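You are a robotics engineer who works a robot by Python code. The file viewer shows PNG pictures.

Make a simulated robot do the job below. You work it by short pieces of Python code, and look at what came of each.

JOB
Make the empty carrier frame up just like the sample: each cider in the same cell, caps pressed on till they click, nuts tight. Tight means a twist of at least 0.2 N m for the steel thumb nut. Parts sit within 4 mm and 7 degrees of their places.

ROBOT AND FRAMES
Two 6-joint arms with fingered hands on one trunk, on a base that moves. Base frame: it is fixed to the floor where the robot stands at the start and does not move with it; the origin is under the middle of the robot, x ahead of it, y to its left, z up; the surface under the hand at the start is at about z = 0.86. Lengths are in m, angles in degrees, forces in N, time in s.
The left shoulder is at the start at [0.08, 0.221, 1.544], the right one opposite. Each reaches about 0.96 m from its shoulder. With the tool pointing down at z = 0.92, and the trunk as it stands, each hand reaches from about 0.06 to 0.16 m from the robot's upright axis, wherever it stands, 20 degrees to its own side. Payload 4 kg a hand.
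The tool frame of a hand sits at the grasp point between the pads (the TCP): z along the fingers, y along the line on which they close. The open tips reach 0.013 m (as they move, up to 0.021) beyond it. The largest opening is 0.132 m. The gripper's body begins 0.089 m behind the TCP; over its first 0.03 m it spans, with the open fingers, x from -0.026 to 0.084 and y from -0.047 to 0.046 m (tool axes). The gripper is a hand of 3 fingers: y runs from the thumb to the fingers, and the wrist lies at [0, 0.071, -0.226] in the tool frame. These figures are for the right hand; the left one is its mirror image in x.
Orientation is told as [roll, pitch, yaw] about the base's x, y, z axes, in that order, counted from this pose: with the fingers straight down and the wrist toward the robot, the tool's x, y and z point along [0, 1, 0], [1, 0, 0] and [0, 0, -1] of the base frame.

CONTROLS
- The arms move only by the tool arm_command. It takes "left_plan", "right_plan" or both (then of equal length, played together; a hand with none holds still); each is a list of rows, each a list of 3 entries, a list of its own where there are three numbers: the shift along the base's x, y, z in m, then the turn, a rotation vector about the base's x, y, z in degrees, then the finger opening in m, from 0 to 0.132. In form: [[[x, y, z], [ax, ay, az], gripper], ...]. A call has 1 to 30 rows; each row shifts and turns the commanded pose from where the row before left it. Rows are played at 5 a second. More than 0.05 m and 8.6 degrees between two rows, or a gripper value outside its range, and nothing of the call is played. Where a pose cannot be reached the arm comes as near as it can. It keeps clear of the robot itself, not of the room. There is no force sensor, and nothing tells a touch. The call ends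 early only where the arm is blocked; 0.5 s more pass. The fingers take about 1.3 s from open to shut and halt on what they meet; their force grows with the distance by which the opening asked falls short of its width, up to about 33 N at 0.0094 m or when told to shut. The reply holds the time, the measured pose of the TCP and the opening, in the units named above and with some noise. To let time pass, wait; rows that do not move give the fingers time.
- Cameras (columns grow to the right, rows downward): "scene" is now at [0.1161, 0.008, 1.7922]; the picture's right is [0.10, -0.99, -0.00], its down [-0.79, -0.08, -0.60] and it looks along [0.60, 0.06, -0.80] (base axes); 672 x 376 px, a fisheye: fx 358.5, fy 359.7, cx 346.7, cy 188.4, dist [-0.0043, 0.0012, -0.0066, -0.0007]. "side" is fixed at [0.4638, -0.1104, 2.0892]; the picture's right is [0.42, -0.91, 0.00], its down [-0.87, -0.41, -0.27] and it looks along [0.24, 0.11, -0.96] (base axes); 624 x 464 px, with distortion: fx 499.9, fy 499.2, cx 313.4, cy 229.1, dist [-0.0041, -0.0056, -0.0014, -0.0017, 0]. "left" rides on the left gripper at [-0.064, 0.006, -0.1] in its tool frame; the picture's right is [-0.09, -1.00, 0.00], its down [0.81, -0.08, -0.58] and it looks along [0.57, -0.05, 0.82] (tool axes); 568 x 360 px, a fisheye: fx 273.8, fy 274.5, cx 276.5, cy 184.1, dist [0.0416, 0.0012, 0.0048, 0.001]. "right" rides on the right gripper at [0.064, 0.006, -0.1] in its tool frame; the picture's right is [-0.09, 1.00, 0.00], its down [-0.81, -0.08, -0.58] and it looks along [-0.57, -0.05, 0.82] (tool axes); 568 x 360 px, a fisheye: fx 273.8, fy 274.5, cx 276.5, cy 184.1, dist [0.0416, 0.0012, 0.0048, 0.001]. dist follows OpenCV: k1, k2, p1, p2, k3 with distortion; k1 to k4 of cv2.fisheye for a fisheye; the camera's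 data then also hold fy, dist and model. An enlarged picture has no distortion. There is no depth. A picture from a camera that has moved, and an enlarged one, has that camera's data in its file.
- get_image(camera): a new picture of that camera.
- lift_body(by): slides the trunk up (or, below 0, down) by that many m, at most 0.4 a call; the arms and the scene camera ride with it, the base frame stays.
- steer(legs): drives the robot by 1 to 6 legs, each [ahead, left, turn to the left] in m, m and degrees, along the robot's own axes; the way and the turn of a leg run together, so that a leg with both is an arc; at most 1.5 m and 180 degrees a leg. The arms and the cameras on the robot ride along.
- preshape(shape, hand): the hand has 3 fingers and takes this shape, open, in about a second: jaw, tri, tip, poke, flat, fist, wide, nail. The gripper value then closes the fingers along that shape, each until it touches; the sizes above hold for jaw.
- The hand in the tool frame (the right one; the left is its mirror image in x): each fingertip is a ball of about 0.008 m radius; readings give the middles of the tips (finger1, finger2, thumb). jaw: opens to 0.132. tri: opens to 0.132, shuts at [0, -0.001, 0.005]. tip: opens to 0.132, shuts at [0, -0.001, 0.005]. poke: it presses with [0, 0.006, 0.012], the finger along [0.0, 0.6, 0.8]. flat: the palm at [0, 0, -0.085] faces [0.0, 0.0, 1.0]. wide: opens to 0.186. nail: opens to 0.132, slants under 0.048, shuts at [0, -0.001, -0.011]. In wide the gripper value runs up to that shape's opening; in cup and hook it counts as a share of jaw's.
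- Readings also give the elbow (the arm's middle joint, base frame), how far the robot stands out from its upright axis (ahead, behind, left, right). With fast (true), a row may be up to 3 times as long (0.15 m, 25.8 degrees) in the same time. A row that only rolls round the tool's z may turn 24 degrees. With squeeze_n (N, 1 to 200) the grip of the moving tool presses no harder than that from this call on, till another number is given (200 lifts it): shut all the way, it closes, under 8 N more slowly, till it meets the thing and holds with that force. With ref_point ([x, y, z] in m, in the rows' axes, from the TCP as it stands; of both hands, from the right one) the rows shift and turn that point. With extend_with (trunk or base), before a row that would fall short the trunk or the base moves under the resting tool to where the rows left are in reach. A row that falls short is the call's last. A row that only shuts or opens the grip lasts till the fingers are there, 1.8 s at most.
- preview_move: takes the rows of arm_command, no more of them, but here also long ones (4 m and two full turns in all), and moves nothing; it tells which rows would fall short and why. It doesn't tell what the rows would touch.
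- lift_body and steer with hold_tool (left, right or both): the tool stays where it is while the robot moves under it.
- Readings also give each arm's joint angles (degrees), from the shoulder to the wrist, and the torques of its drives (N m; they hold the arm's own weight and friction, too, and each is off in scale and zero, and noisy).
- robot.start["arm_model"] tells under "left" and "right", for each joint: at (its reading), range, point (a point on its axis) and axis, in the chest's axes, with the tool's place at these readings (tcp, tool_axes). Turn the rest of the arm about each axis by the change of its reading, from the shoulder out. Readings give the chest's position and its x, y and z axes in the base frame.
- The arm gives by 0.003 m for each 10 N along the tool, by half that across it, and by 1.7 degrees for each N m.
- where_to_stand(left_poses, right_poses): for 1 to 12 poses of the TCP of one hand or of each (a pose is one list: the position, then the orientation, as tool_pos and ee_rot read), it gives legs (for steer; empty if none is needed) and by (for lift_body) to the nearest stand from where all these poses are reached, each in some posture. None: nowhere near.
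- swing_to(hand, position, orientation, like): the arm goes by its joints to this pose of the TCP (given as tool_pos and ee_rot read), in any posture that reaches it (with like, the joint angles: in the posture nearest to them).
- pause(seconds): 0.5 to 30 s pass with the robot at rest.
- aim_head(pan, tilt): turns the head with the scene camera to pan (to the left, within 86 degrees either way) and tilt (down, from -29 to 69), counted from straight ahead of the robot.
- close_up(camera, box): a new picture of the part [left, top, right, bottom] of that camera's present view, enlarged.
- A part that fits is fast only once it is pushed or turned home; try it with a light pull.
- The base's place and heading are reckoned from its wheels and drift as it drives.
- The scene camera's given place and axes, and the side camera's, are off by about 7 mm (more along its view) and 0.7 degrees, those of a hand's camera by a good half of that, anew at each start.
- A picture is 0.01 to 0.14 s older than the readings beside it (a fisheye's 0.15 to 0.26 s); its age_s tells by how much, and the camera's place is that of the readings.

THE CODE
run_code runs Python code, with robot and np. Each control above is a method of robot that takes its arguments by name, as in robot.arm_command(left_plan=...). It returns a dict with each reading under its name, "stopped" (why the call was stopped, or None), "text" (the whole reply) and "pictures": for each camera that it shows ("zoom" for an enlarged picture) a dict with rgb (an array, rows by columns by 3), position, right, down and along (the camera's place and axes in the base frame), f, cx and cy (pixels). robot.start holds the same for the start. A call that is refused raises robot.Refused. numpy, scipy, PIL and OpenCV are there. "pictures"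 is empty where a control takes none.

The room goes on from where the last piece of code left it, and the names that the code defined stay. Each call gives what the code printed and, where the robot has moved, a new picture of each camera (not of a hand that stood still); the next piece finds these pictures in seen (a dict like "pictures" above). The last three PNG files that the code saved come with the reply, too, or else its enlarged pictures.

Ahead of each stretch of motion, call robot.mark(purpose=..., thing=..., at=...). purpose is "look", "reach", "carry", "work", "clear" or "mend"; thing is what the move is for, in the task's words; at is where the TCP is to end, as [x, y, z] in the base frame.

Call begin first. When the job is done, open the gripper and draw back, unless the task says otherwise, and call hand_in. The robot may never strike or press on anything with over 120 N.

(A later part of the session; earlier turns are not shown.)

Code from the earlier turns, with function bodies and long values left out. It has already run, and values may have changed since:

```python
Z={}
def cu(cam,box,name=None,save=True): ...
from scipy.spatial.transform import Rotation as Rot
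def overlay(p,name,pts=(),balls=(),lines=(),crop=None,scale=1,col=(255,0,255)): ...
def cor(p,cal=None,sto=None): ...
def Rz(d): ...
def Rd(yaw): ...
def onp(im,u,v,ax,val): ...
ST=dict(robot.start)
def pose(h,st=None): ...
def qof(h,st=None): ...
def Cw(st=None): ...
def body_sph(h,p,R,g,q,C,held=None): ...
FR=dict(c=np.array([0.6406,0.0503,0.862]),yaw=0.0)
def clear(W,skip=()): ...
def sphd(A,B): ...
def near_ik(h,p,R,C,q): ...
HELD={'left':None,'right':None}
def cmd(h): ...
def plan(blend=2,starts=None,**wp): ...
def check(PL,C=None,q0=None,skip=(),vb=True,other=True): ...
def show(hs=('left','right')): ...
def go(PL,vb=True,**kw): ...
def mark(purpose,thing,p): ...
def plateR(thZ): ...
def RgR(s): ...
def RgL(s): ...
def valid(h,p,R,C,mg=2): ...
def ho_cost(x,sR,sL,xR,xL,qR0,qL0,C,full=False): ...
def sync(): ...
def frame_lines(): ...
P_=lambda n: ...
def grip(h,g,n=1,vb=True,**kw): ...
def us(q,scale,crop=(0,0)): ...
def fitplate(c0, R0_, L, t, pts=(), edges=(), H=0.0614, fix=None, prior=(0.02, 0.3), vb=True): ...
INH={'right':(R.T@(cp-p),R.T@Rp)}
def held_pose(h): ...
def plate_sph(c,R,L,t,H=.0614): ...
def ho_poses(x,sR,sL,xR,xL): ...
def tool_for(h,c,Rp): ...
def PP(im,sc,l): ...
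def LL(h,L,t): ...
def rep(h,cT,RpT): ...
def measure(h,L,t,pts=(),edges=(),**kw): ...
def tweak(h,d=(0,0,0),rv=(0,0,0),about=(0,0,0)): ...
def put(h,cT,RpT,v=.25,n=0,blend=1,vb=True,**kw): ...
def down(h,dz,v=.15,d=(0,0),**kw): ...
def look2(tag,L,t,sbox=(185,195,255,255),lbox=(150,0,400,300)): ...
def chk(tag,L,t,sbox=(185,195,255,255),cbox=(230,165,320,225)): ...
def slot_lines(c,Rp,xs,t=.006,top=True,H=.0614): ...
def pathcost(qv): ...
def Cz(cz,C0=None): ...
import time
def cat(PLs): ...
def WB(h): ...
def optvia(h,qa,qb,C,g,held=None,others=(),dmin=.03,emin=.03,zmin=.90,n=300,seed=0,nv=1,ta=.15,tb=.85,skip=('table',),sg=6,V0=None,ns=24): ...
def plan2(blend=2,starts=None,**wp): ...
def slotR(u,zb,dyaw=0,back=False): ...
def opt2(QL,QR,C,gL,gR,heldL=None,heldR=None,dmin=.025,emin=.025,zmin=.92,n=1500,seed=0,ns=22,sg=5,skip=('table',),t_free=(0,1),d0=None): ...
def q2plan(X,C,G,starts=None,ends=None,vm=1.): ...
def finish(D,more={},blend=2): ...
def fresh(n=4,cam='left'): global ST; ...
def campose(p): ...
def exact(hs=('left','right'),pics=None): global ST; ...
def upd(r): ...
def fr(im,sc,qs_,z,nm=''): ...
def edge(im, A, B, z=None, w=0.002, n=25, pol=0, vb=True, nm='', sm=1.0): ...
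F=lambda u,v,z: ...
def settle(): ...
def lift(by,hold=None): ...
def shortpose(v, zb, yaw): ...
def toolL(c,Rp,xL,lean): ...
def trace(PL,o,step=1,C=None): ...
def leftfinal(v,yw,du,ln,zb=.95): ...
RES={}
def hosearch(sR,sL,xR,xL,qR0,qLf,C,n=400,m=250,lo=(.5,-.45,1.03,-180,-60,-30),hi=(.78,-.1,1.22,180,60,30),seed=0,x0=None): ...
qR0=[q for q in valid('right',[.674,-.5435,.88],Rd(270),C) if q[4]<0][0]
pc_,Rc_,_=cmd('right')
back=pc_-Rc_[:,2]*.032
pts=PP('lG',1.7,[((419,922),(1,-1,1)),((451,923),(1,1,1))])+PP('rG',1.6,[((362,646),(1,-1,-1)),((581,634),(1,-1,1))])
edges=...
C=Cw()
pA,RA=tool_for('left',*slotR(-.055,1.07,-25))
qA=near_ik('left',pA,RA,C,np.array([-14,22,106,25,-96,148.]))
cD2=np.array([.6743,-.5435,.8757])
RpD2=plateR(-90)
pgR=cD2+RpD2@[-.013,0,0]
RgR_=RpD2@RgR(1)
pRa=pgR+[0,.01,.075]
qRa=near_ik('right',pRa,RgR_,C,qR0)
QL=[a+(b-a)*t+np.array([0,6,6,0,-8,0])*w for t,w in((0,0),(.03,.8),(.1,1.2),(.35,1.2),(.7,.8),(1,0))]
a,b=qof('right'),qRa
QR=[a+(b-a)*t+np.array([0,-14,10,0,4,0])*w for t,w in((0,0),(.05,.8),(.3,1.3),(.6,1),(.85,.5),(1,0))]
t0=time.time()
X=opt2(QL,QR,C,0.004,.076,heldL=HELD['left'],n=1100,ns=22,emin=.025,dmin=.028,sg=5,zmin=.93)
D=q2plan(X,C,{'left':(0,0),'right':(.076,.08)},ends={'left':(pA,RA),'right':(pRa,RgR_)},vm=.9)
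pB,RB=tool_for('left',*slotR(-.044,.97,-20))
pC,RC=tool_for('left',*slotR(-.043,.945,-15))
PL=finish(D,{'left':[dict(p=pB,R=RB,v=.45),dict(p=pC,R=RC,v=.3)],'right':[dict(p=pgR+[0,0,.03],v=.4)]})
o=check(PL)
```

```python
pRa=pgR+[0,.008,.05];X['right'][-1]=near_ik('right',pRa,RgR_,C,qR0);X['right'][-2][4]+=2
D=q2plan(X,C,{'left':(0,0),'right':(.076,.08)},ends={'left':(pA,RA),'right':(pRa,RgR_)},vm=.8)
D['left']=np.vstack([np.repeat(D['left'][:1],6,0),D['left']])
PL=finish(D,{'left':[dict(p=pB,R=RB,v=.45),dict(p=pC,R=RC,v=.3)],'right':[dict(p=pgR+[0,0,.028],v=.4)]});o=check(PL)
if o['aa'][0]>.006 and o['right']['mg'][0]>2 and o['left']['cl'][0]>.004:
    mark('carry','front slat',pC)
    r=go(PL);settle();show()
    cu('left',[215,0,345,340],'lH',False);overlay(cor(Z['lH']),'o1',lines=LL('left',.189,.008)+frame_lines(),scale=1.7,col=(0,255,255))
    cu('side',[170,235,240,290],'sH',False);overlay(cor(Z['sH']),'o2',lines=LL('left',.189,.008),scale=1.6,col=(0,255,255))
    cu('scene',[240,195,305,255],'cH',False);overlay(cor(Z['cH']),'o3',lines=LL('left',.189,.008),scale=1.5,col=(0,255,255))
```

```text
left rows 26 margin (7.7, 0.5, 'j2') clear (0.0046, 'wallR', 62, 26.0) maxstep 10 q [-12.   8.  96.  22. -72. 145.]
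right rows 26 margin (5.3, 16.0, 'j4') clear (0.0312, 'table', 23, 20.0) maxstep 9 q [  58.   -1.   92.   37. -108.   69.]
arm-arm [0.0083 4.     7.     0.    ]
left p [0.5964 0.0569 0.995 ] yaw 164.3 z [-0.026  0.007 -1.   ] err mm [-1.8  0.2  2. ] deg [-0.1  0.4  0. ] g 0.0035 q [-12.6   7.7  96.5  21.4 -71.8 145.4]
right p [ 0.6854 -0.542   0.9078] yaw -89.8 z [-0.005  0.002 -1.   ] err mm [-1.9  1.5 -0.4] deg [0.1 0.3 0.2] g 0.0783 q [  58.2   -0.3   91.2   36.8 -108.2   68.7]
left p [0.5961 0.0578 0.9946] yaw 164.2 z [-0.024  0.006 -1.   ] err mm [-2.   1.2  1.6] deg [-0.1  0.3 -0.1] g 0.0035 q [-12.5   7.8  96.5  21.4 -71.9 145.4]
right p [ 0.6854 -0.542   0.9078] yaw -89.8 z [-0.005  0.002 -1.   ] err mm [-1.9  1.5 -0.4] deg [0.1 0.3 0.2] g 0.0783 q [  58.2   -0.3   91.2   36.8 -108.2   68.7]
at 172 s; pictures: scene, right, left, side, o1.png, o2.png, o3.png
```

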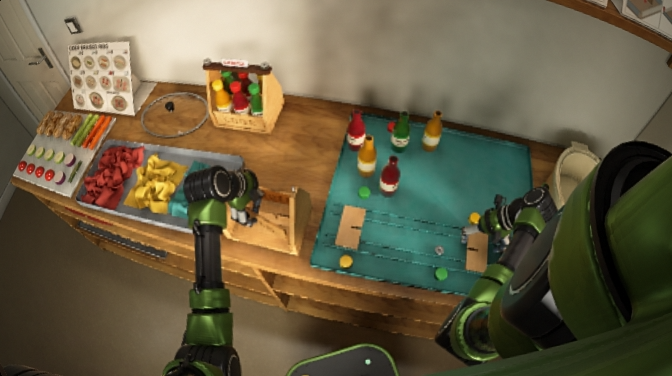

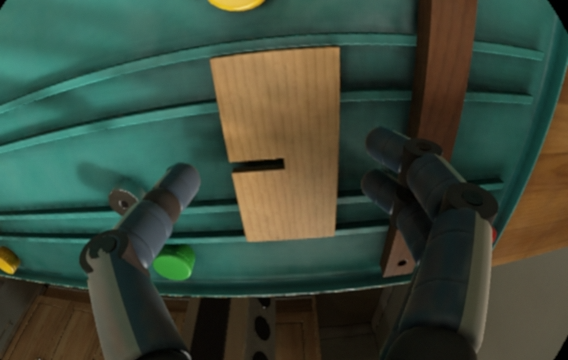

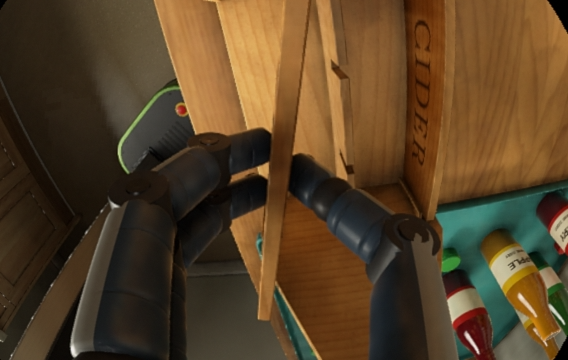

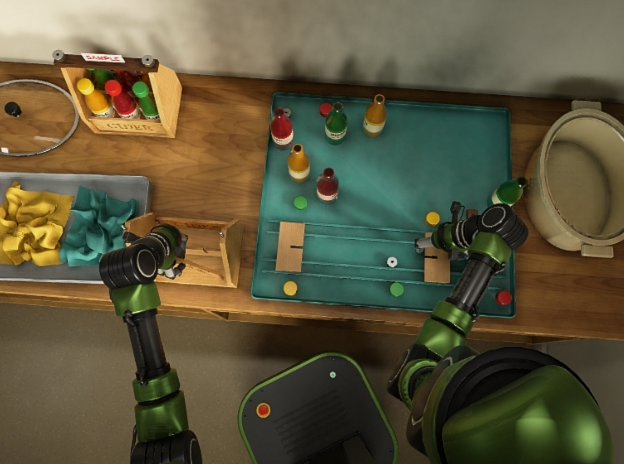

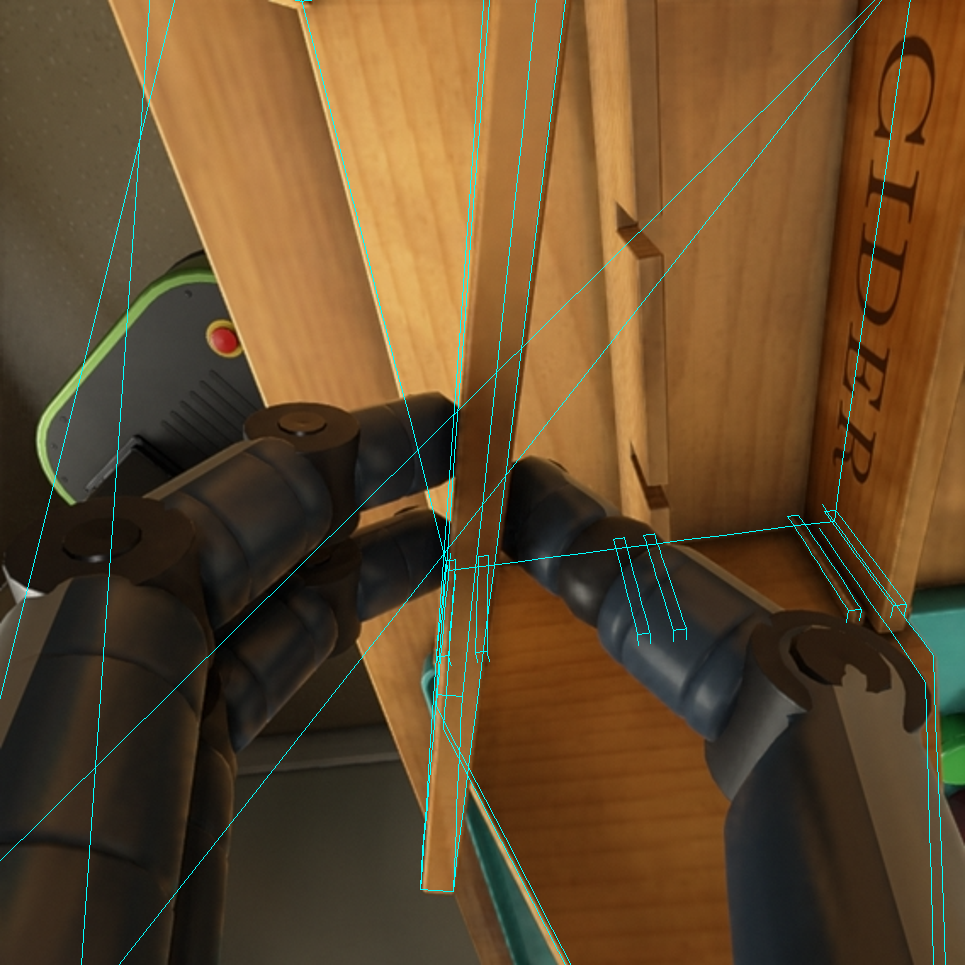

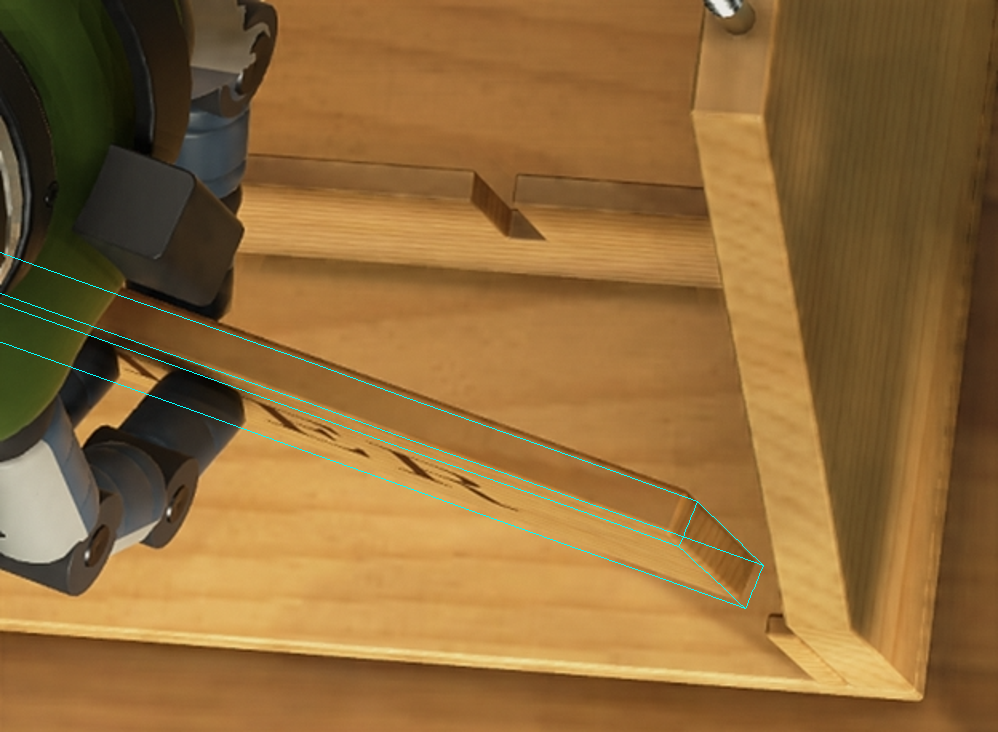

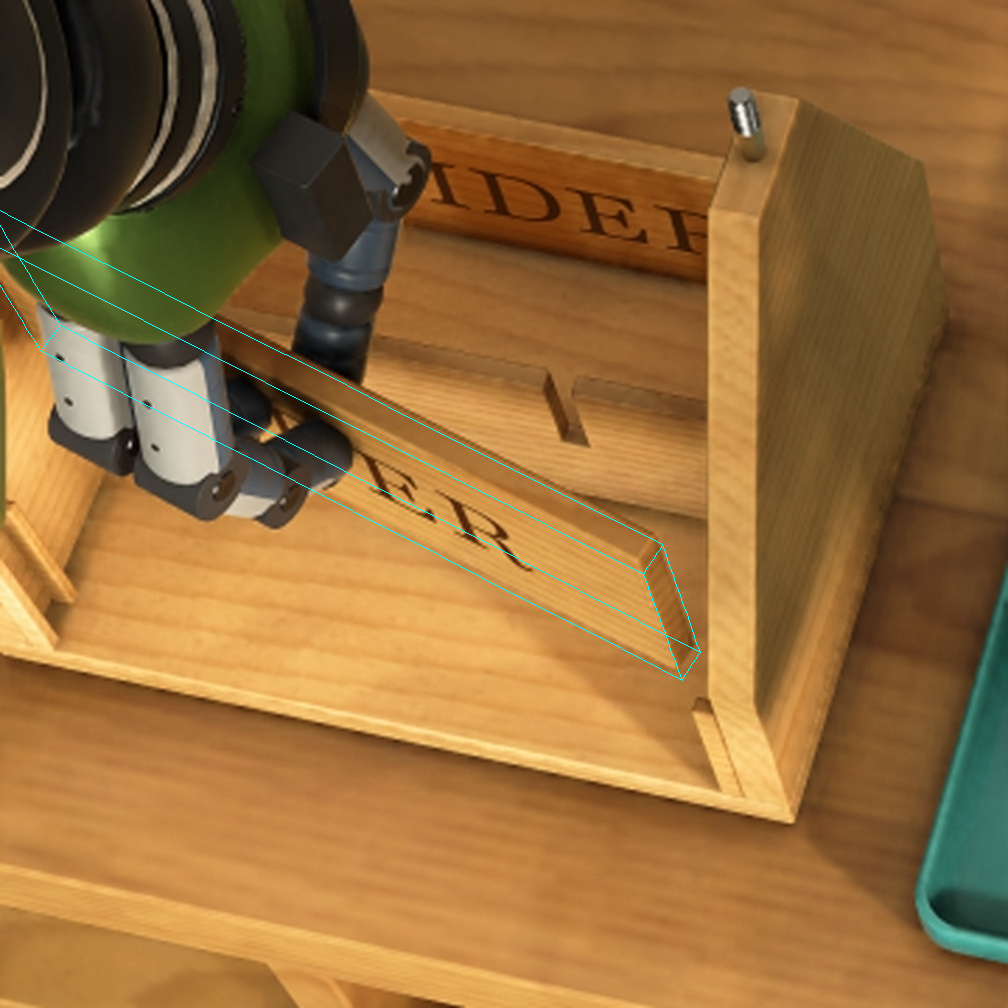

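```python
ptsL=PP('lH',1.7,[((423,889),(1,-1,1)),((454,891),(1,1,1))]);edL=PP('lH',1.7,[((487,2),(None,-1,1)),((567,2),(None,1,1))])
ptsS=PP('sH',1.6,[((690,493),(1,1,1)),((671,538),(1,-1,1)),((757,560),(1,1,-1)),((741,601),(1,-1,-1))]);edS=PP('sH',1.6,[((230,321),(None,1,1)),((260,431),(None,-1,-1))])
ptsC=PP('cH',1.5,[((657,535),(1,1,1)),((637,564),(1,-1,1)),((695,646),(1,1,-1)),((677,672),(1,-1,-1))])
p,R=pose('left')
for nm,pp,ee in(('LS',ptsL+ptsS,edL+edS),('LSC',ptsL+ptsS+ptsC,edL+edS)):
    c,Rp=fitplate(*held_pose('left'),.189,.008,pts=pp,edges=ee,prior=(.003,.01))
    print(nm,R.T@(c-p),np.degrees(Rot.from_matrix(RgL(-1)@(R.T@Rp)).as_rotvec()).round(2),c-FR['c'])
print(INH['left'][0],np.degrees(Rot.from_matrix(RgL(-1)@INH['left'][1]).as_rotvec()).round(2))
print('cleat top',onp('sH',*us((776,622),1.6),2,.928)-FR['c'],onp('cH',*us((701,705),1.5),2,.928)-FR['c'])
print('div slots',[(onp('sH',*us(q,1.6),2,.9364)-FR['c']).round(4) for q in((473,171),(517,175))],[(onp('lH',*us(q,1.7),2,.9364)-FR['c']).round(4) for q in((637,226),(662,255),(664,486),(667,504))])
```

```text
res mm [-0.1 -0.   0.1 -0.1 -0.3  0.5 -0.   0.  -0.  -0.1  0.1 -0.  -0.  -0.2 -0.   0.2  0.2  0.1 -0.3 -0.4  1.4 -0. ] sd [0.13 0.15 0.41 0.19 0.25 0.08]
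LS [ 0.0046 -0.0011  0.017 ] [ 1.13 -0.37  0.74] [-0.0442  0.0023  0.1151]
res mm [-0.2 -0.   0.1 -0.2 -0.3  0.6  0.3 -0.2  0.   0.2 -0.1  0.   0.2 -0.3 -0.   0.4  0.1  0.1 -0.2  0.3  0.  -0.3  0.3 -0.  -0.2 -0.1 -0.1 -0.3  0.3
 -0.  -0.3 -0.4  1.3  0. ] sd [0.12 0.11 0.34 0.16 0.19 0.08]
LSC [ 0.0043 -0.0011  0.0169] [ 1.04 -0.48  0.76] [-0.0441  0.0026  0.1152]
[ 0.006  -0.0005  0.0173] [ 1.2  -0.13  0.68]
cleat top [-0.0729 -0.091   0.0655] [-0.0722 -0.0906  0.0655]
div slots [array([ 0.0019, -0.0289,  0.0739]), array([ 0.0018, -0.0368,  0.0739])] [array([-0.0039,  0.0361,  0.0739]), array([0.0012, 0.0293, 0.0739]), array([ 0.0003, -0.0298,  0.0739]), array([ 0.001 , -0.0357,  0.0739])]
at 172 s; pictures: none, as the robot has not moved
```

```python
INH['left']=(np.array([.0045,-.001,.017]),RgL(-1).T@Rot.from_rotvec(np.radians([1.1,-.4,.74])).as_matrix());HELD['left']=plate_sph(*INH['left'],.189,.008)
cT,RpT=slotR(-.0665,.9365);cT=cT+[0,.0005,0]
pT,Rt=tool_for('left',cT,RpT);print(near_ik('left',pT,Rt,Cw(),qof('left')))
mark('carry','front slat',pT)
put('left',cT,RpT,v=.35);settle();show(['left']);rep('left',*slotR(-.0665,.9365))
cu('left',[225,180,325,280],'lI',False);overlay(cor(Z['lI']),'o1',lines=LL('left',.189,.008)+frame_lines(),scale=1.7,col=(0,255,255))
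cu('side',[185,258,240,298],'sI',False);overlay(cor(Z['sI']),'o2',lines=LL('left',.189,.008)+frame_lines(),scale=1.6,col=(0,255,255))
cu('scene',[215,205,305,262],'cI',False);overlay(cor(Z['cI']),'o3',lines=LL('left',.189,.008)+frame_lines(),scale=1.5,col=(0,255,255))
```

```text
[-14.0826   2.7438 100.6788  11.5895 -66.2854 161.3805]
left p [0.5733 0.0549 0.9843] yaw 179.2 z [-0.019  0.008 -1.   ] err mm [-1.4  0.3  1.6] deg [-0.   0.3 -0.1] g 0.0035 q [-14.1   2.8 100.7  11.5 -66.2 161.3]
  part off target mm [ 0.7 -0.9  0. ] deg [ 0.08 -0.   -0.06]
left p [0.5728 0.0547 0.9843] yaw 179.2 z [-0.02   0.009 -1.   ] err mm [-1.8  0.   1.7] deg [ 0.   0.3 -0.1] g 0.0035 q [-14.1   2.7 100.8  11.4 -66.2 161.3]
  part off target mm [ 0.2 -0.6  0.1] deg [ 0.11  0.05 -0.06]
at 174 s; pictures: scene, left, side, o1.png, o2.png, o3.png
```

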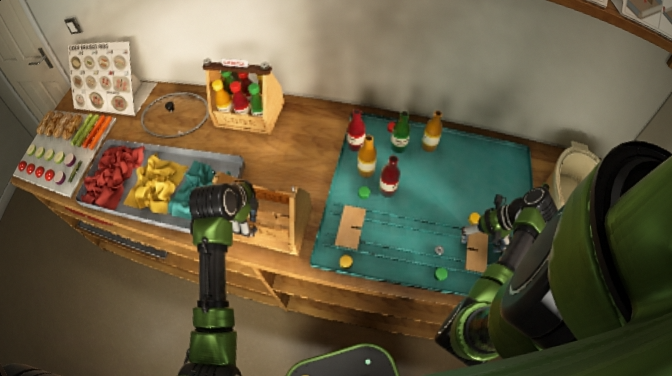

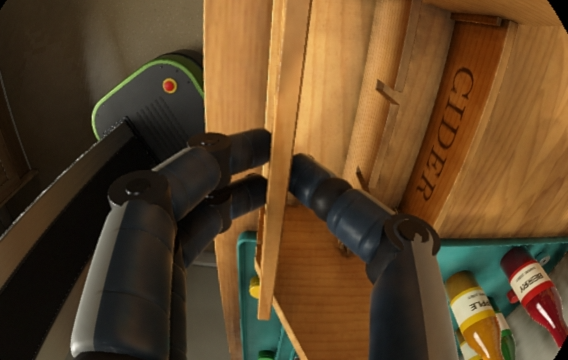

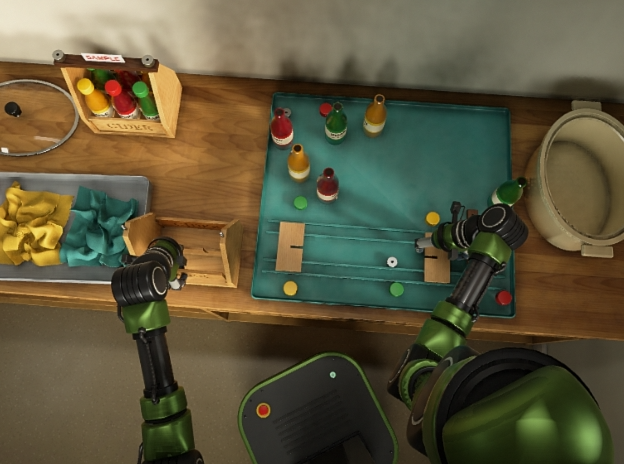

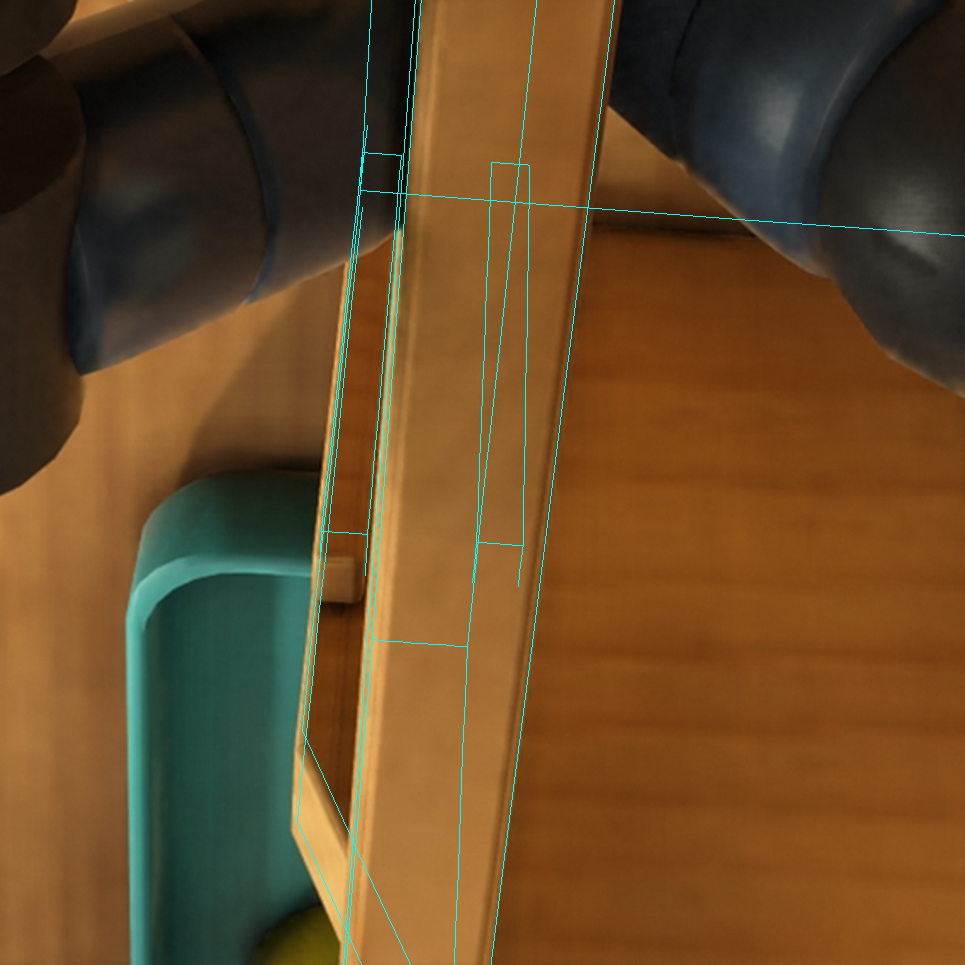

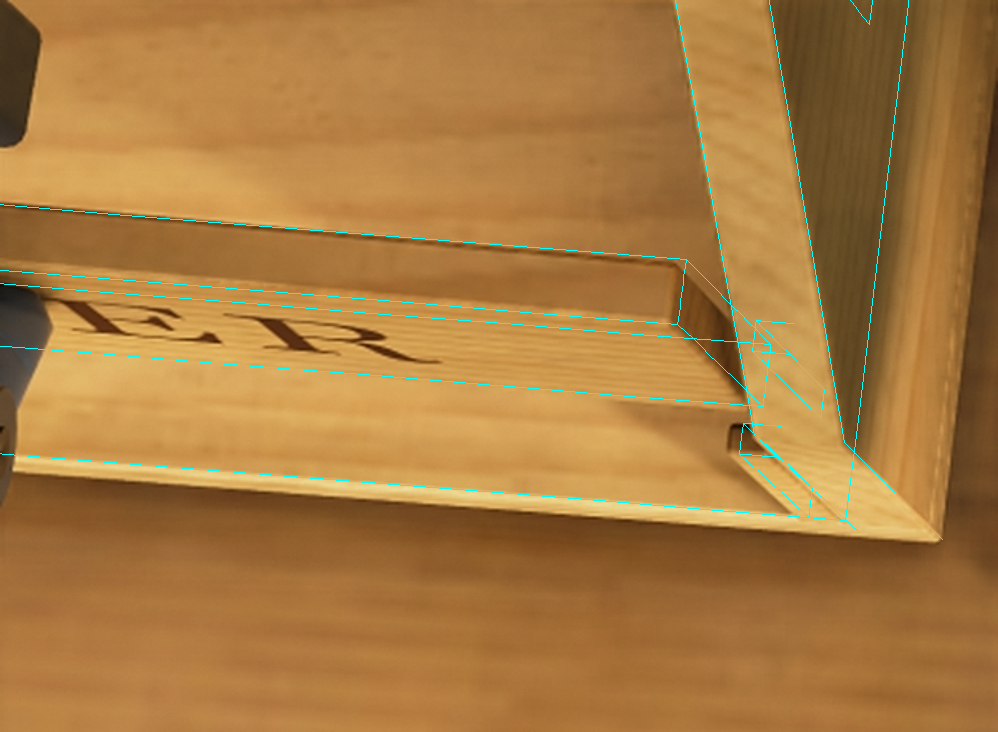

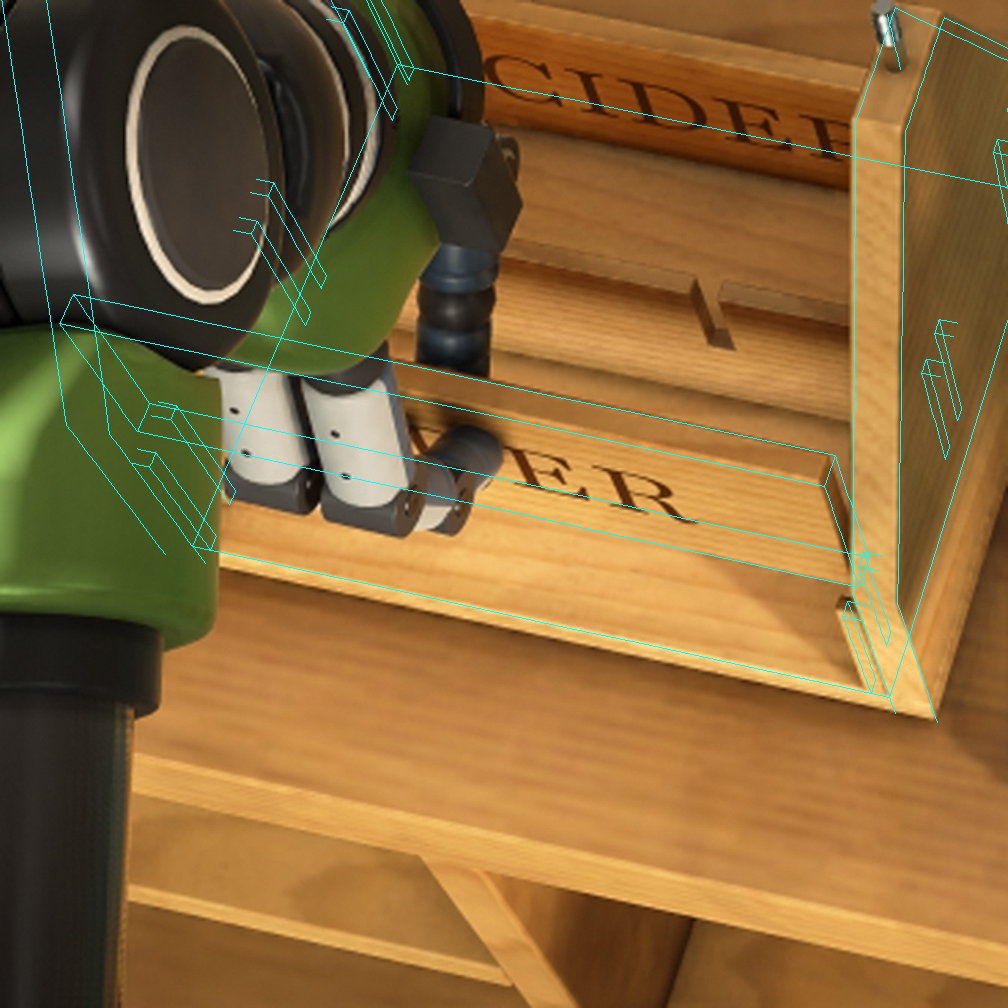

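```python
zp=held_pose('left')[0][2]+.0307
cu('left',[215,0,345,340],'lI',False)
edge('sI',F(-.0625,-.09,zp),F(-.0625,-.015,zp),w=.0015,nm='slat back S')
edge('lI',F(-.0625,-.09,zp),F(-.0625,.06,zp),w=.001,nm='slat back L')
edge('lI',F(-.0703,-.09,zp),F(-.0703,.06,zp),w=.001,nm='slat front L')
edge('lI',F(-.0755,.0,.874),F(-.0755,.07,.874),w=.002,nm='base front L',pol=1)
pc_,Rc_,_=cmd('left')
PL=plan(blend=1,left=[dict(p=pc_+[-.0005,0,-.002],n=2),dict(p=pc_+[-.0005,0,-.014],v=.1)])
mark('carry','front slat',pc_+[0,0,-.063])
r=go(PL);settle();show(['left']);rep('left',*slotR(-.0668,.9225))
cu('left',[215,0,345,340],'lJ',False);overlay(cor(Z['lJ']),'o1',lines=LL('left',.189,.008),scale=1.7,col=(0,255,255))
cu('side',[185,258,240,298],'sJ',False);overlay(cor(Z['sJ']),'o2',lines=LL('left',.189,.008)+frame_lines(),scale=1.5,col=(0,255,255))
```

```text
slat back S sI ends [-0.0628 -0.09  ] [-0.0619 -0.015 ] dir 89.32 rms mm 0.01 25
slat back L lI ends [-0.0634 -0.09  ] [-0.0618  0.06  ] dir 89.38 rms mm 0.27 24
slat front L lI ends [-0.071 -0.09 ] [-0.0697  0.06  ] dir 89.48 rms mm 0.15 21
base front L lI ends [-0.0769  0.    ] [-0.0772  0.07  ] dir 90.24 rms mm 0.03 25
left p [0.5729 0.054  0.9748] yaw 179.2 z [-0.018  0.01  -1.   ] err mm [-1.3 -0.6  6.1] deg [ 0.1  0.2 -0. ] g 0.0038 q [-14.2   2.6  99.1  11.6 -64.2 161. ]
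left p [0.5729 0.054  0.9748] yaw 179.2 z [-0.018  0.01  -1.   ] err mm [-1.2 -0.7  6.1] deg [ 0.1  0.2 -0. ] g 0.0038 q [-14.2   2.6  99.1  11.5 -64.2 161. ]
  part off target mm [ 0.7 -1.3  4.5] deg [ 0.19 -0.07  0.02]
at 176 s; pictures: scene, left, side, o1.png, o2.png
```

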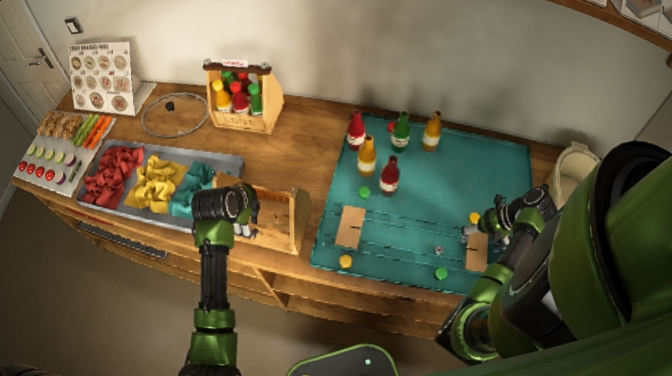

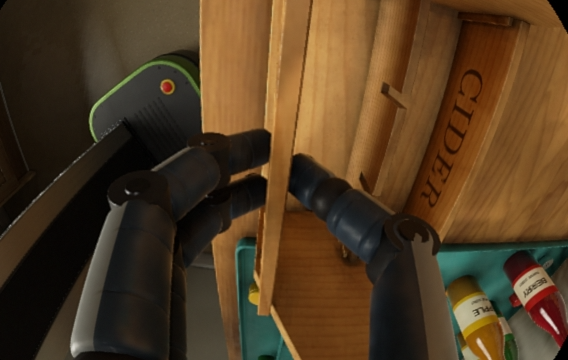

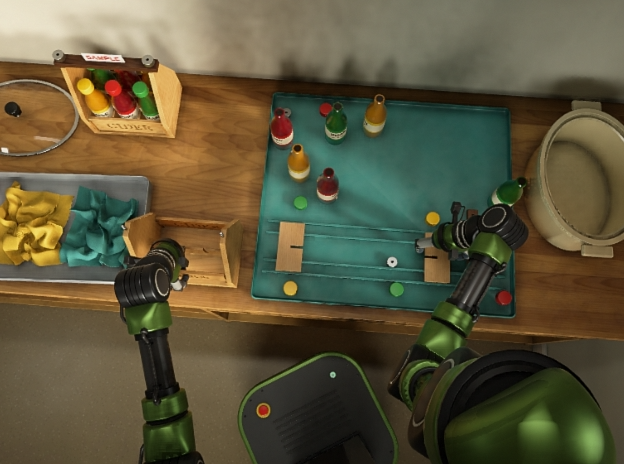

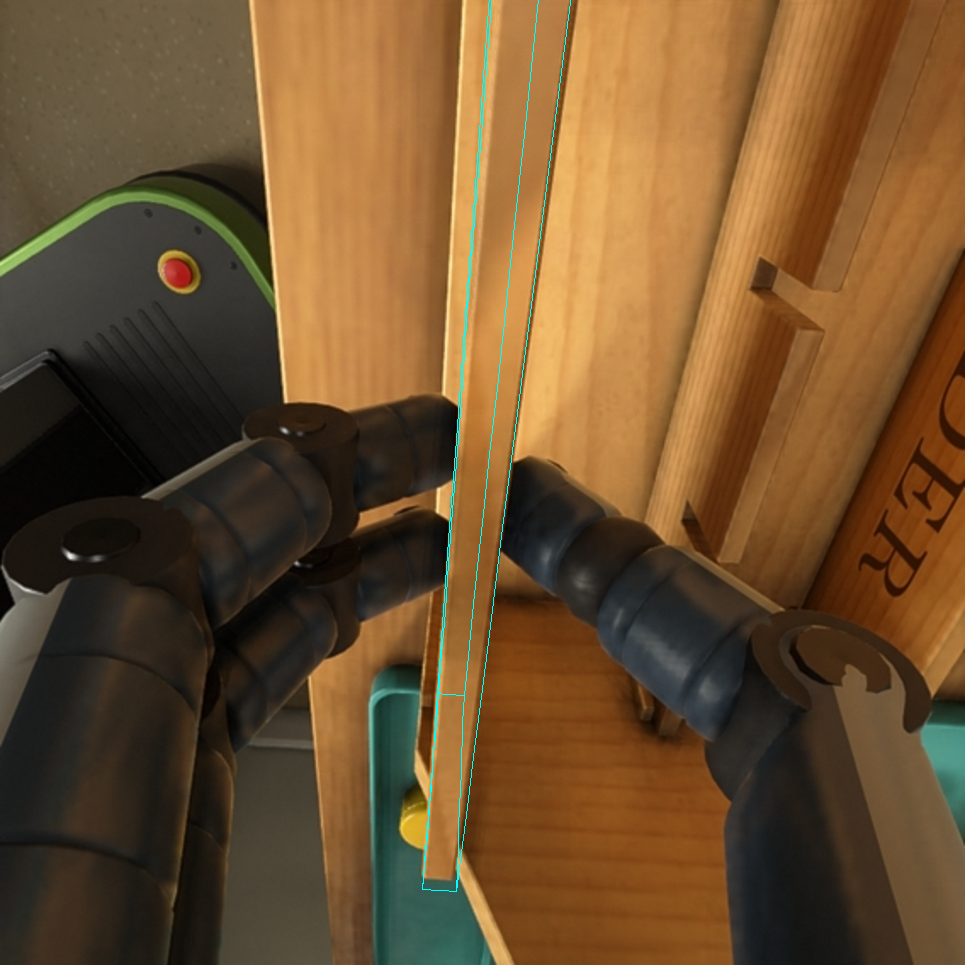

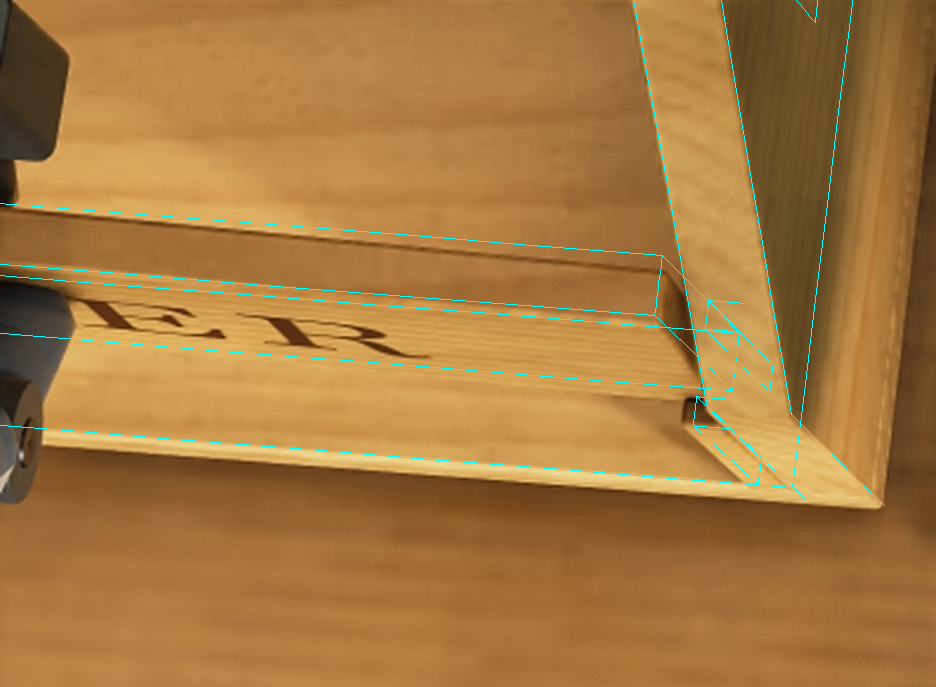

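```python
pc_,Rc_,_=cmd('left')
tgt=pc_+[-.0010,.0006,.0105]
mark('mend','front slat',tgt)
PL=plan(blend=1,left=[dict(p=pc_+[0,0,.008],v=.15),dict(p=tgt,R=Rz(.8)@Rc_,n=1.5)])
r=go(PL);settle();show(['left'])
cu('left',[215,0,345,340],'lJ',False);overlay(cor(Z['lJ']),'o1',lines=LL('left',.189,.008),scale=1.7,col=(0,255,255))
cu('side',[185,258,240,298],'sJ',False);overlay(cor(Z['sJ']),'o2',lines=LL('left',.189,.008)+frame_lines(),scale=1.6,col=(0,255,255))
cu('scene',[245,220,305,262],'cJ',False);overlay(cor(Z['cJ']),'o3',lines=LL('left',.189,.008),scale=1.5,col=(0,255,255))
zp=held_pose('left')[0][2]+.0307
edge('sJ',F(-.0628,-.09,zp),F(-.0628,-.015,zp),w=.0015,nm='slat back S')
edge('lJ',F(-.0633,-.09,zp),F(-.0633,-.03,zp),w=.0015,nm='slat back L')
edge('lJ',F(-.0633,.025,zp),F(-.0633,.07,zp),w=.0015,nm='slat back L')
edge('lJ',F(-.0755,.0,.874),F(-.0755,.07,.874),w=.002,nm='base front L',pol=1)
rep('left',*slotR(-.0668,.933))
```

```text
left p [0.5731 0.0561 0.9809] yaw 179.7 z [-0.019  0.01  -1.   ] err mm [-0.   0.8  1.7] deg [ 0.1  0.3 -0.4] g 0.0033 q [-14.1   2.5 100.4  11.1 -65.5 161.7]
left p [0.5733 0.056  0.981 ] yaw 179.7 z [-0.02  0.01 -1.  ] err mm [0.2 0.8 1.8] deg [ 0.1  0.3 -0.4] g 0.0033 q [-14.1   2.5 100.3  11.1 -65.5 161.7]
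slat back S sJ ends [-0.0633 -0.09  ] [-0.0627 -0.015 ] dir 89.57 rms mm 0.01 25
slat back L lJ ends [-0.062 -0.09 ] [-0.0622 -0.03  ] dir 90.14 rms mm 0.03 18
slat back L lJ ends [-0.0621  0.025 ] [-0.062  0.07 ] dir 89.87 rms mm 0.02 25
base front L lJ ends [-0.0755  0.    ] [-0.0758  0.07  ] dir 90.25 rms mm 0.03 25
  part off target mm [1.  0.7 0.2] deg [0.15 0.04 0.48]
at 178 s; pictures: scene, left, side, o1.png, o2.png, o3.png
```

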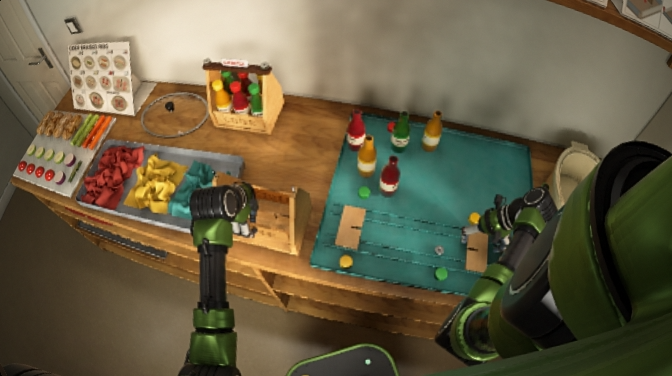

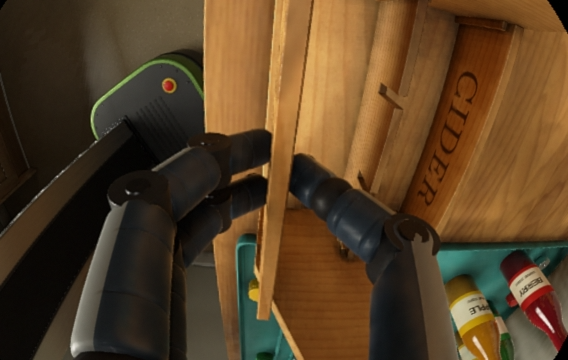

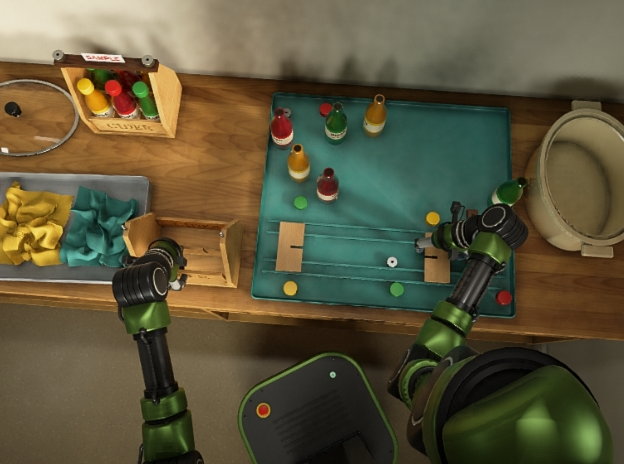

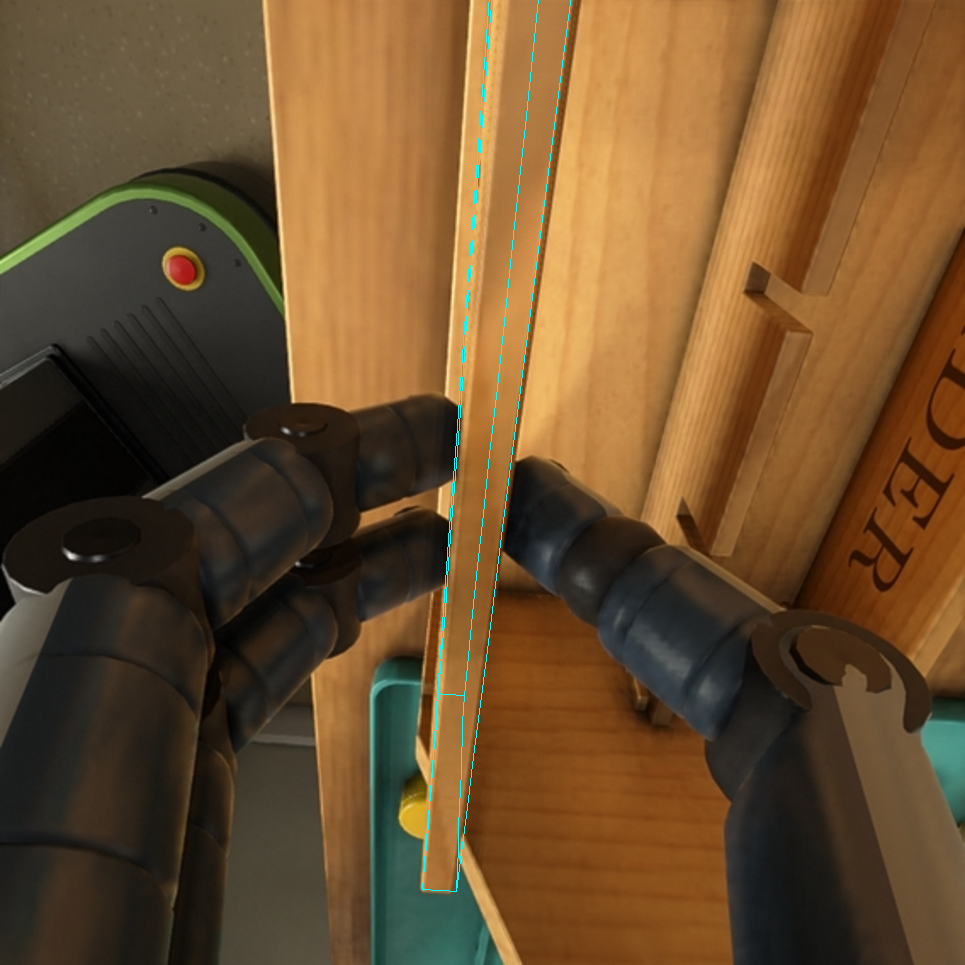

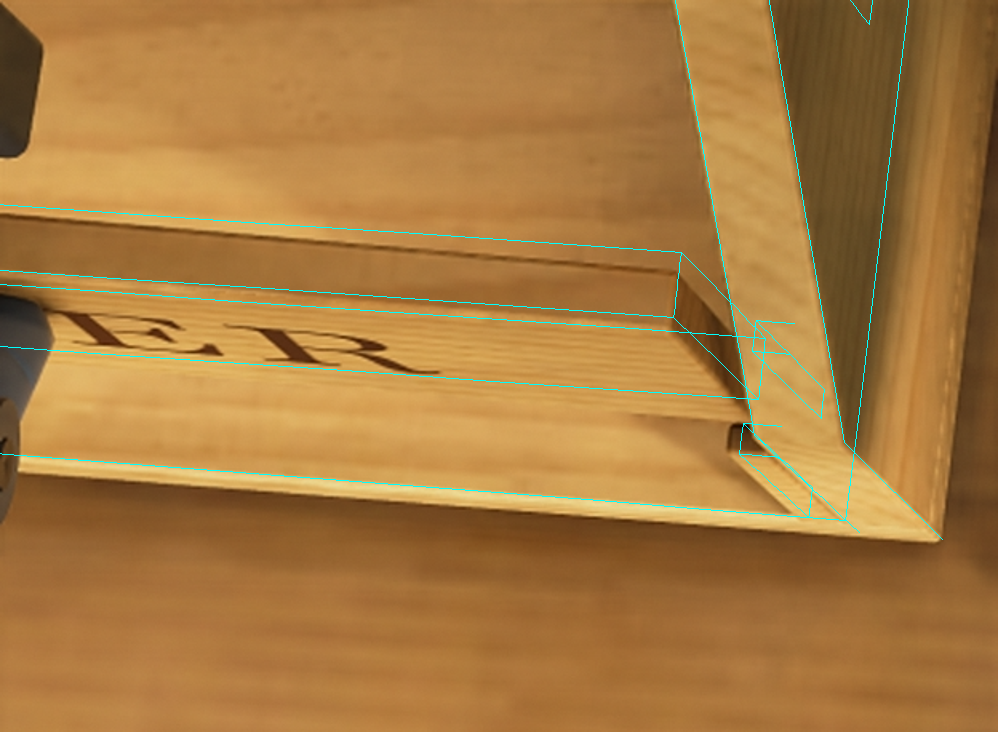

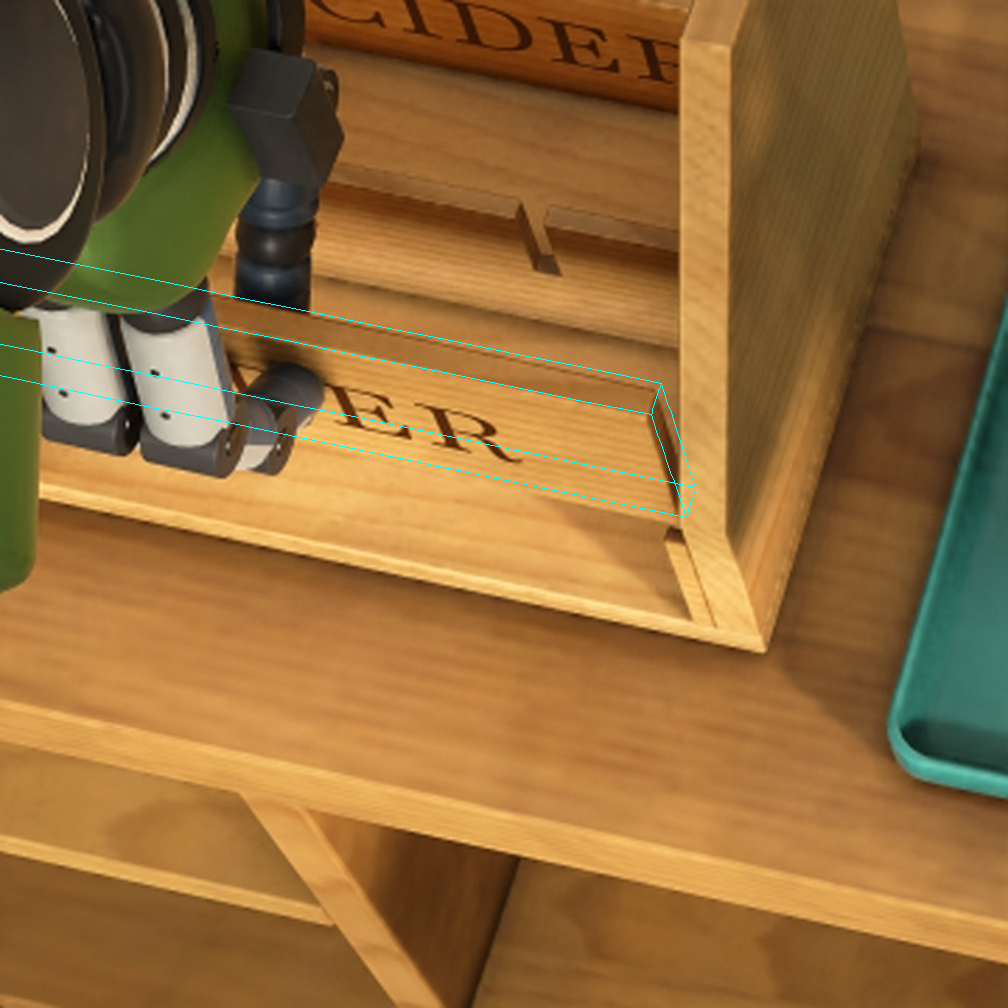

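```python
pc_,Rc_,_=cmd('left')
PL=plan(blend=1,left=[dict(p=pc_+[-.0004,0,-.001],R=Rz(.35)@Rc_,n=1)])
r=go(PL);settle()
def relcheck():
    cu('left',[215,0,345,340],'lJ',False);cu('side',[185,258,240,298],'sJ',False)
    zp=held_pose('left')[0][2]+.0307
    edge('sJ',F(-.0632,-.09,zp),F(-.0632,-.015,zp),w=.0015,nm='slat back S')
    a=edge('lJ',F(-.0628,-.09,zp),F(-.0628,-.03,zp),w=.0015,nm='slat back L')
    b=edge('lJ',F(-.0628,.025,zp),F(-.0628,.07,zp),w=.0015,nm='slat back L')
    e=edge('lJ',F(-.0758,.0,.874),F(-.0758,.07,.874),w=.002,nm='base front L',pol=1)
    k1=np.polyfit([x[1]-FR['c'][1] for x in a+b],[x[0] for x in a+b],1);k2=np.polyfit([x[1]-FR['c'][1] for x in e],[x[0] for x in e],1)
    print('gap right,left (want .013)',np.polyval(k1-k2,[-.093,.093]))
relcheck();rep('left',*slotR(-.0668,.932))
```

```text
left p [0.572  0.0559 0.9795] yaw -179.9 z [-0.021  0.007 -1.   ] err mm [-0.7  0.6  1.4] deg [-0.1  0.4 -0.3] g 0.0033 q [-14.2   2.4 100.4  10.7 -65.4 162.4]
slat back S sJ ends [-0.0633 -0.09  ] [-0.0632 -0.015 ] dir 89.91 rms mm 0.01 24
slat back L lJ ends [-0.0626 -0.09  ] [-0.0634 -0.03  ] dir 90.81 rms mm 0.11 18
slat back L lJ ends [-0.0629  0.025 ] [-0.063  0.07 ] dir 90.17 rms mm 0.01 25
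base front L lJ ends [-0.0761  0.    ] [-0.0763  0.07  ] dir 90.19 rms mm 0.02 24
gap right,left (want .013) [0.0129 0.0132]
  part off target mm [-0.4  0.6 -0.2] deg [0.05 0.1  0.91]
at 179 s; pictures: scene, side, 462_zoom.png, 463_zoom.png
```

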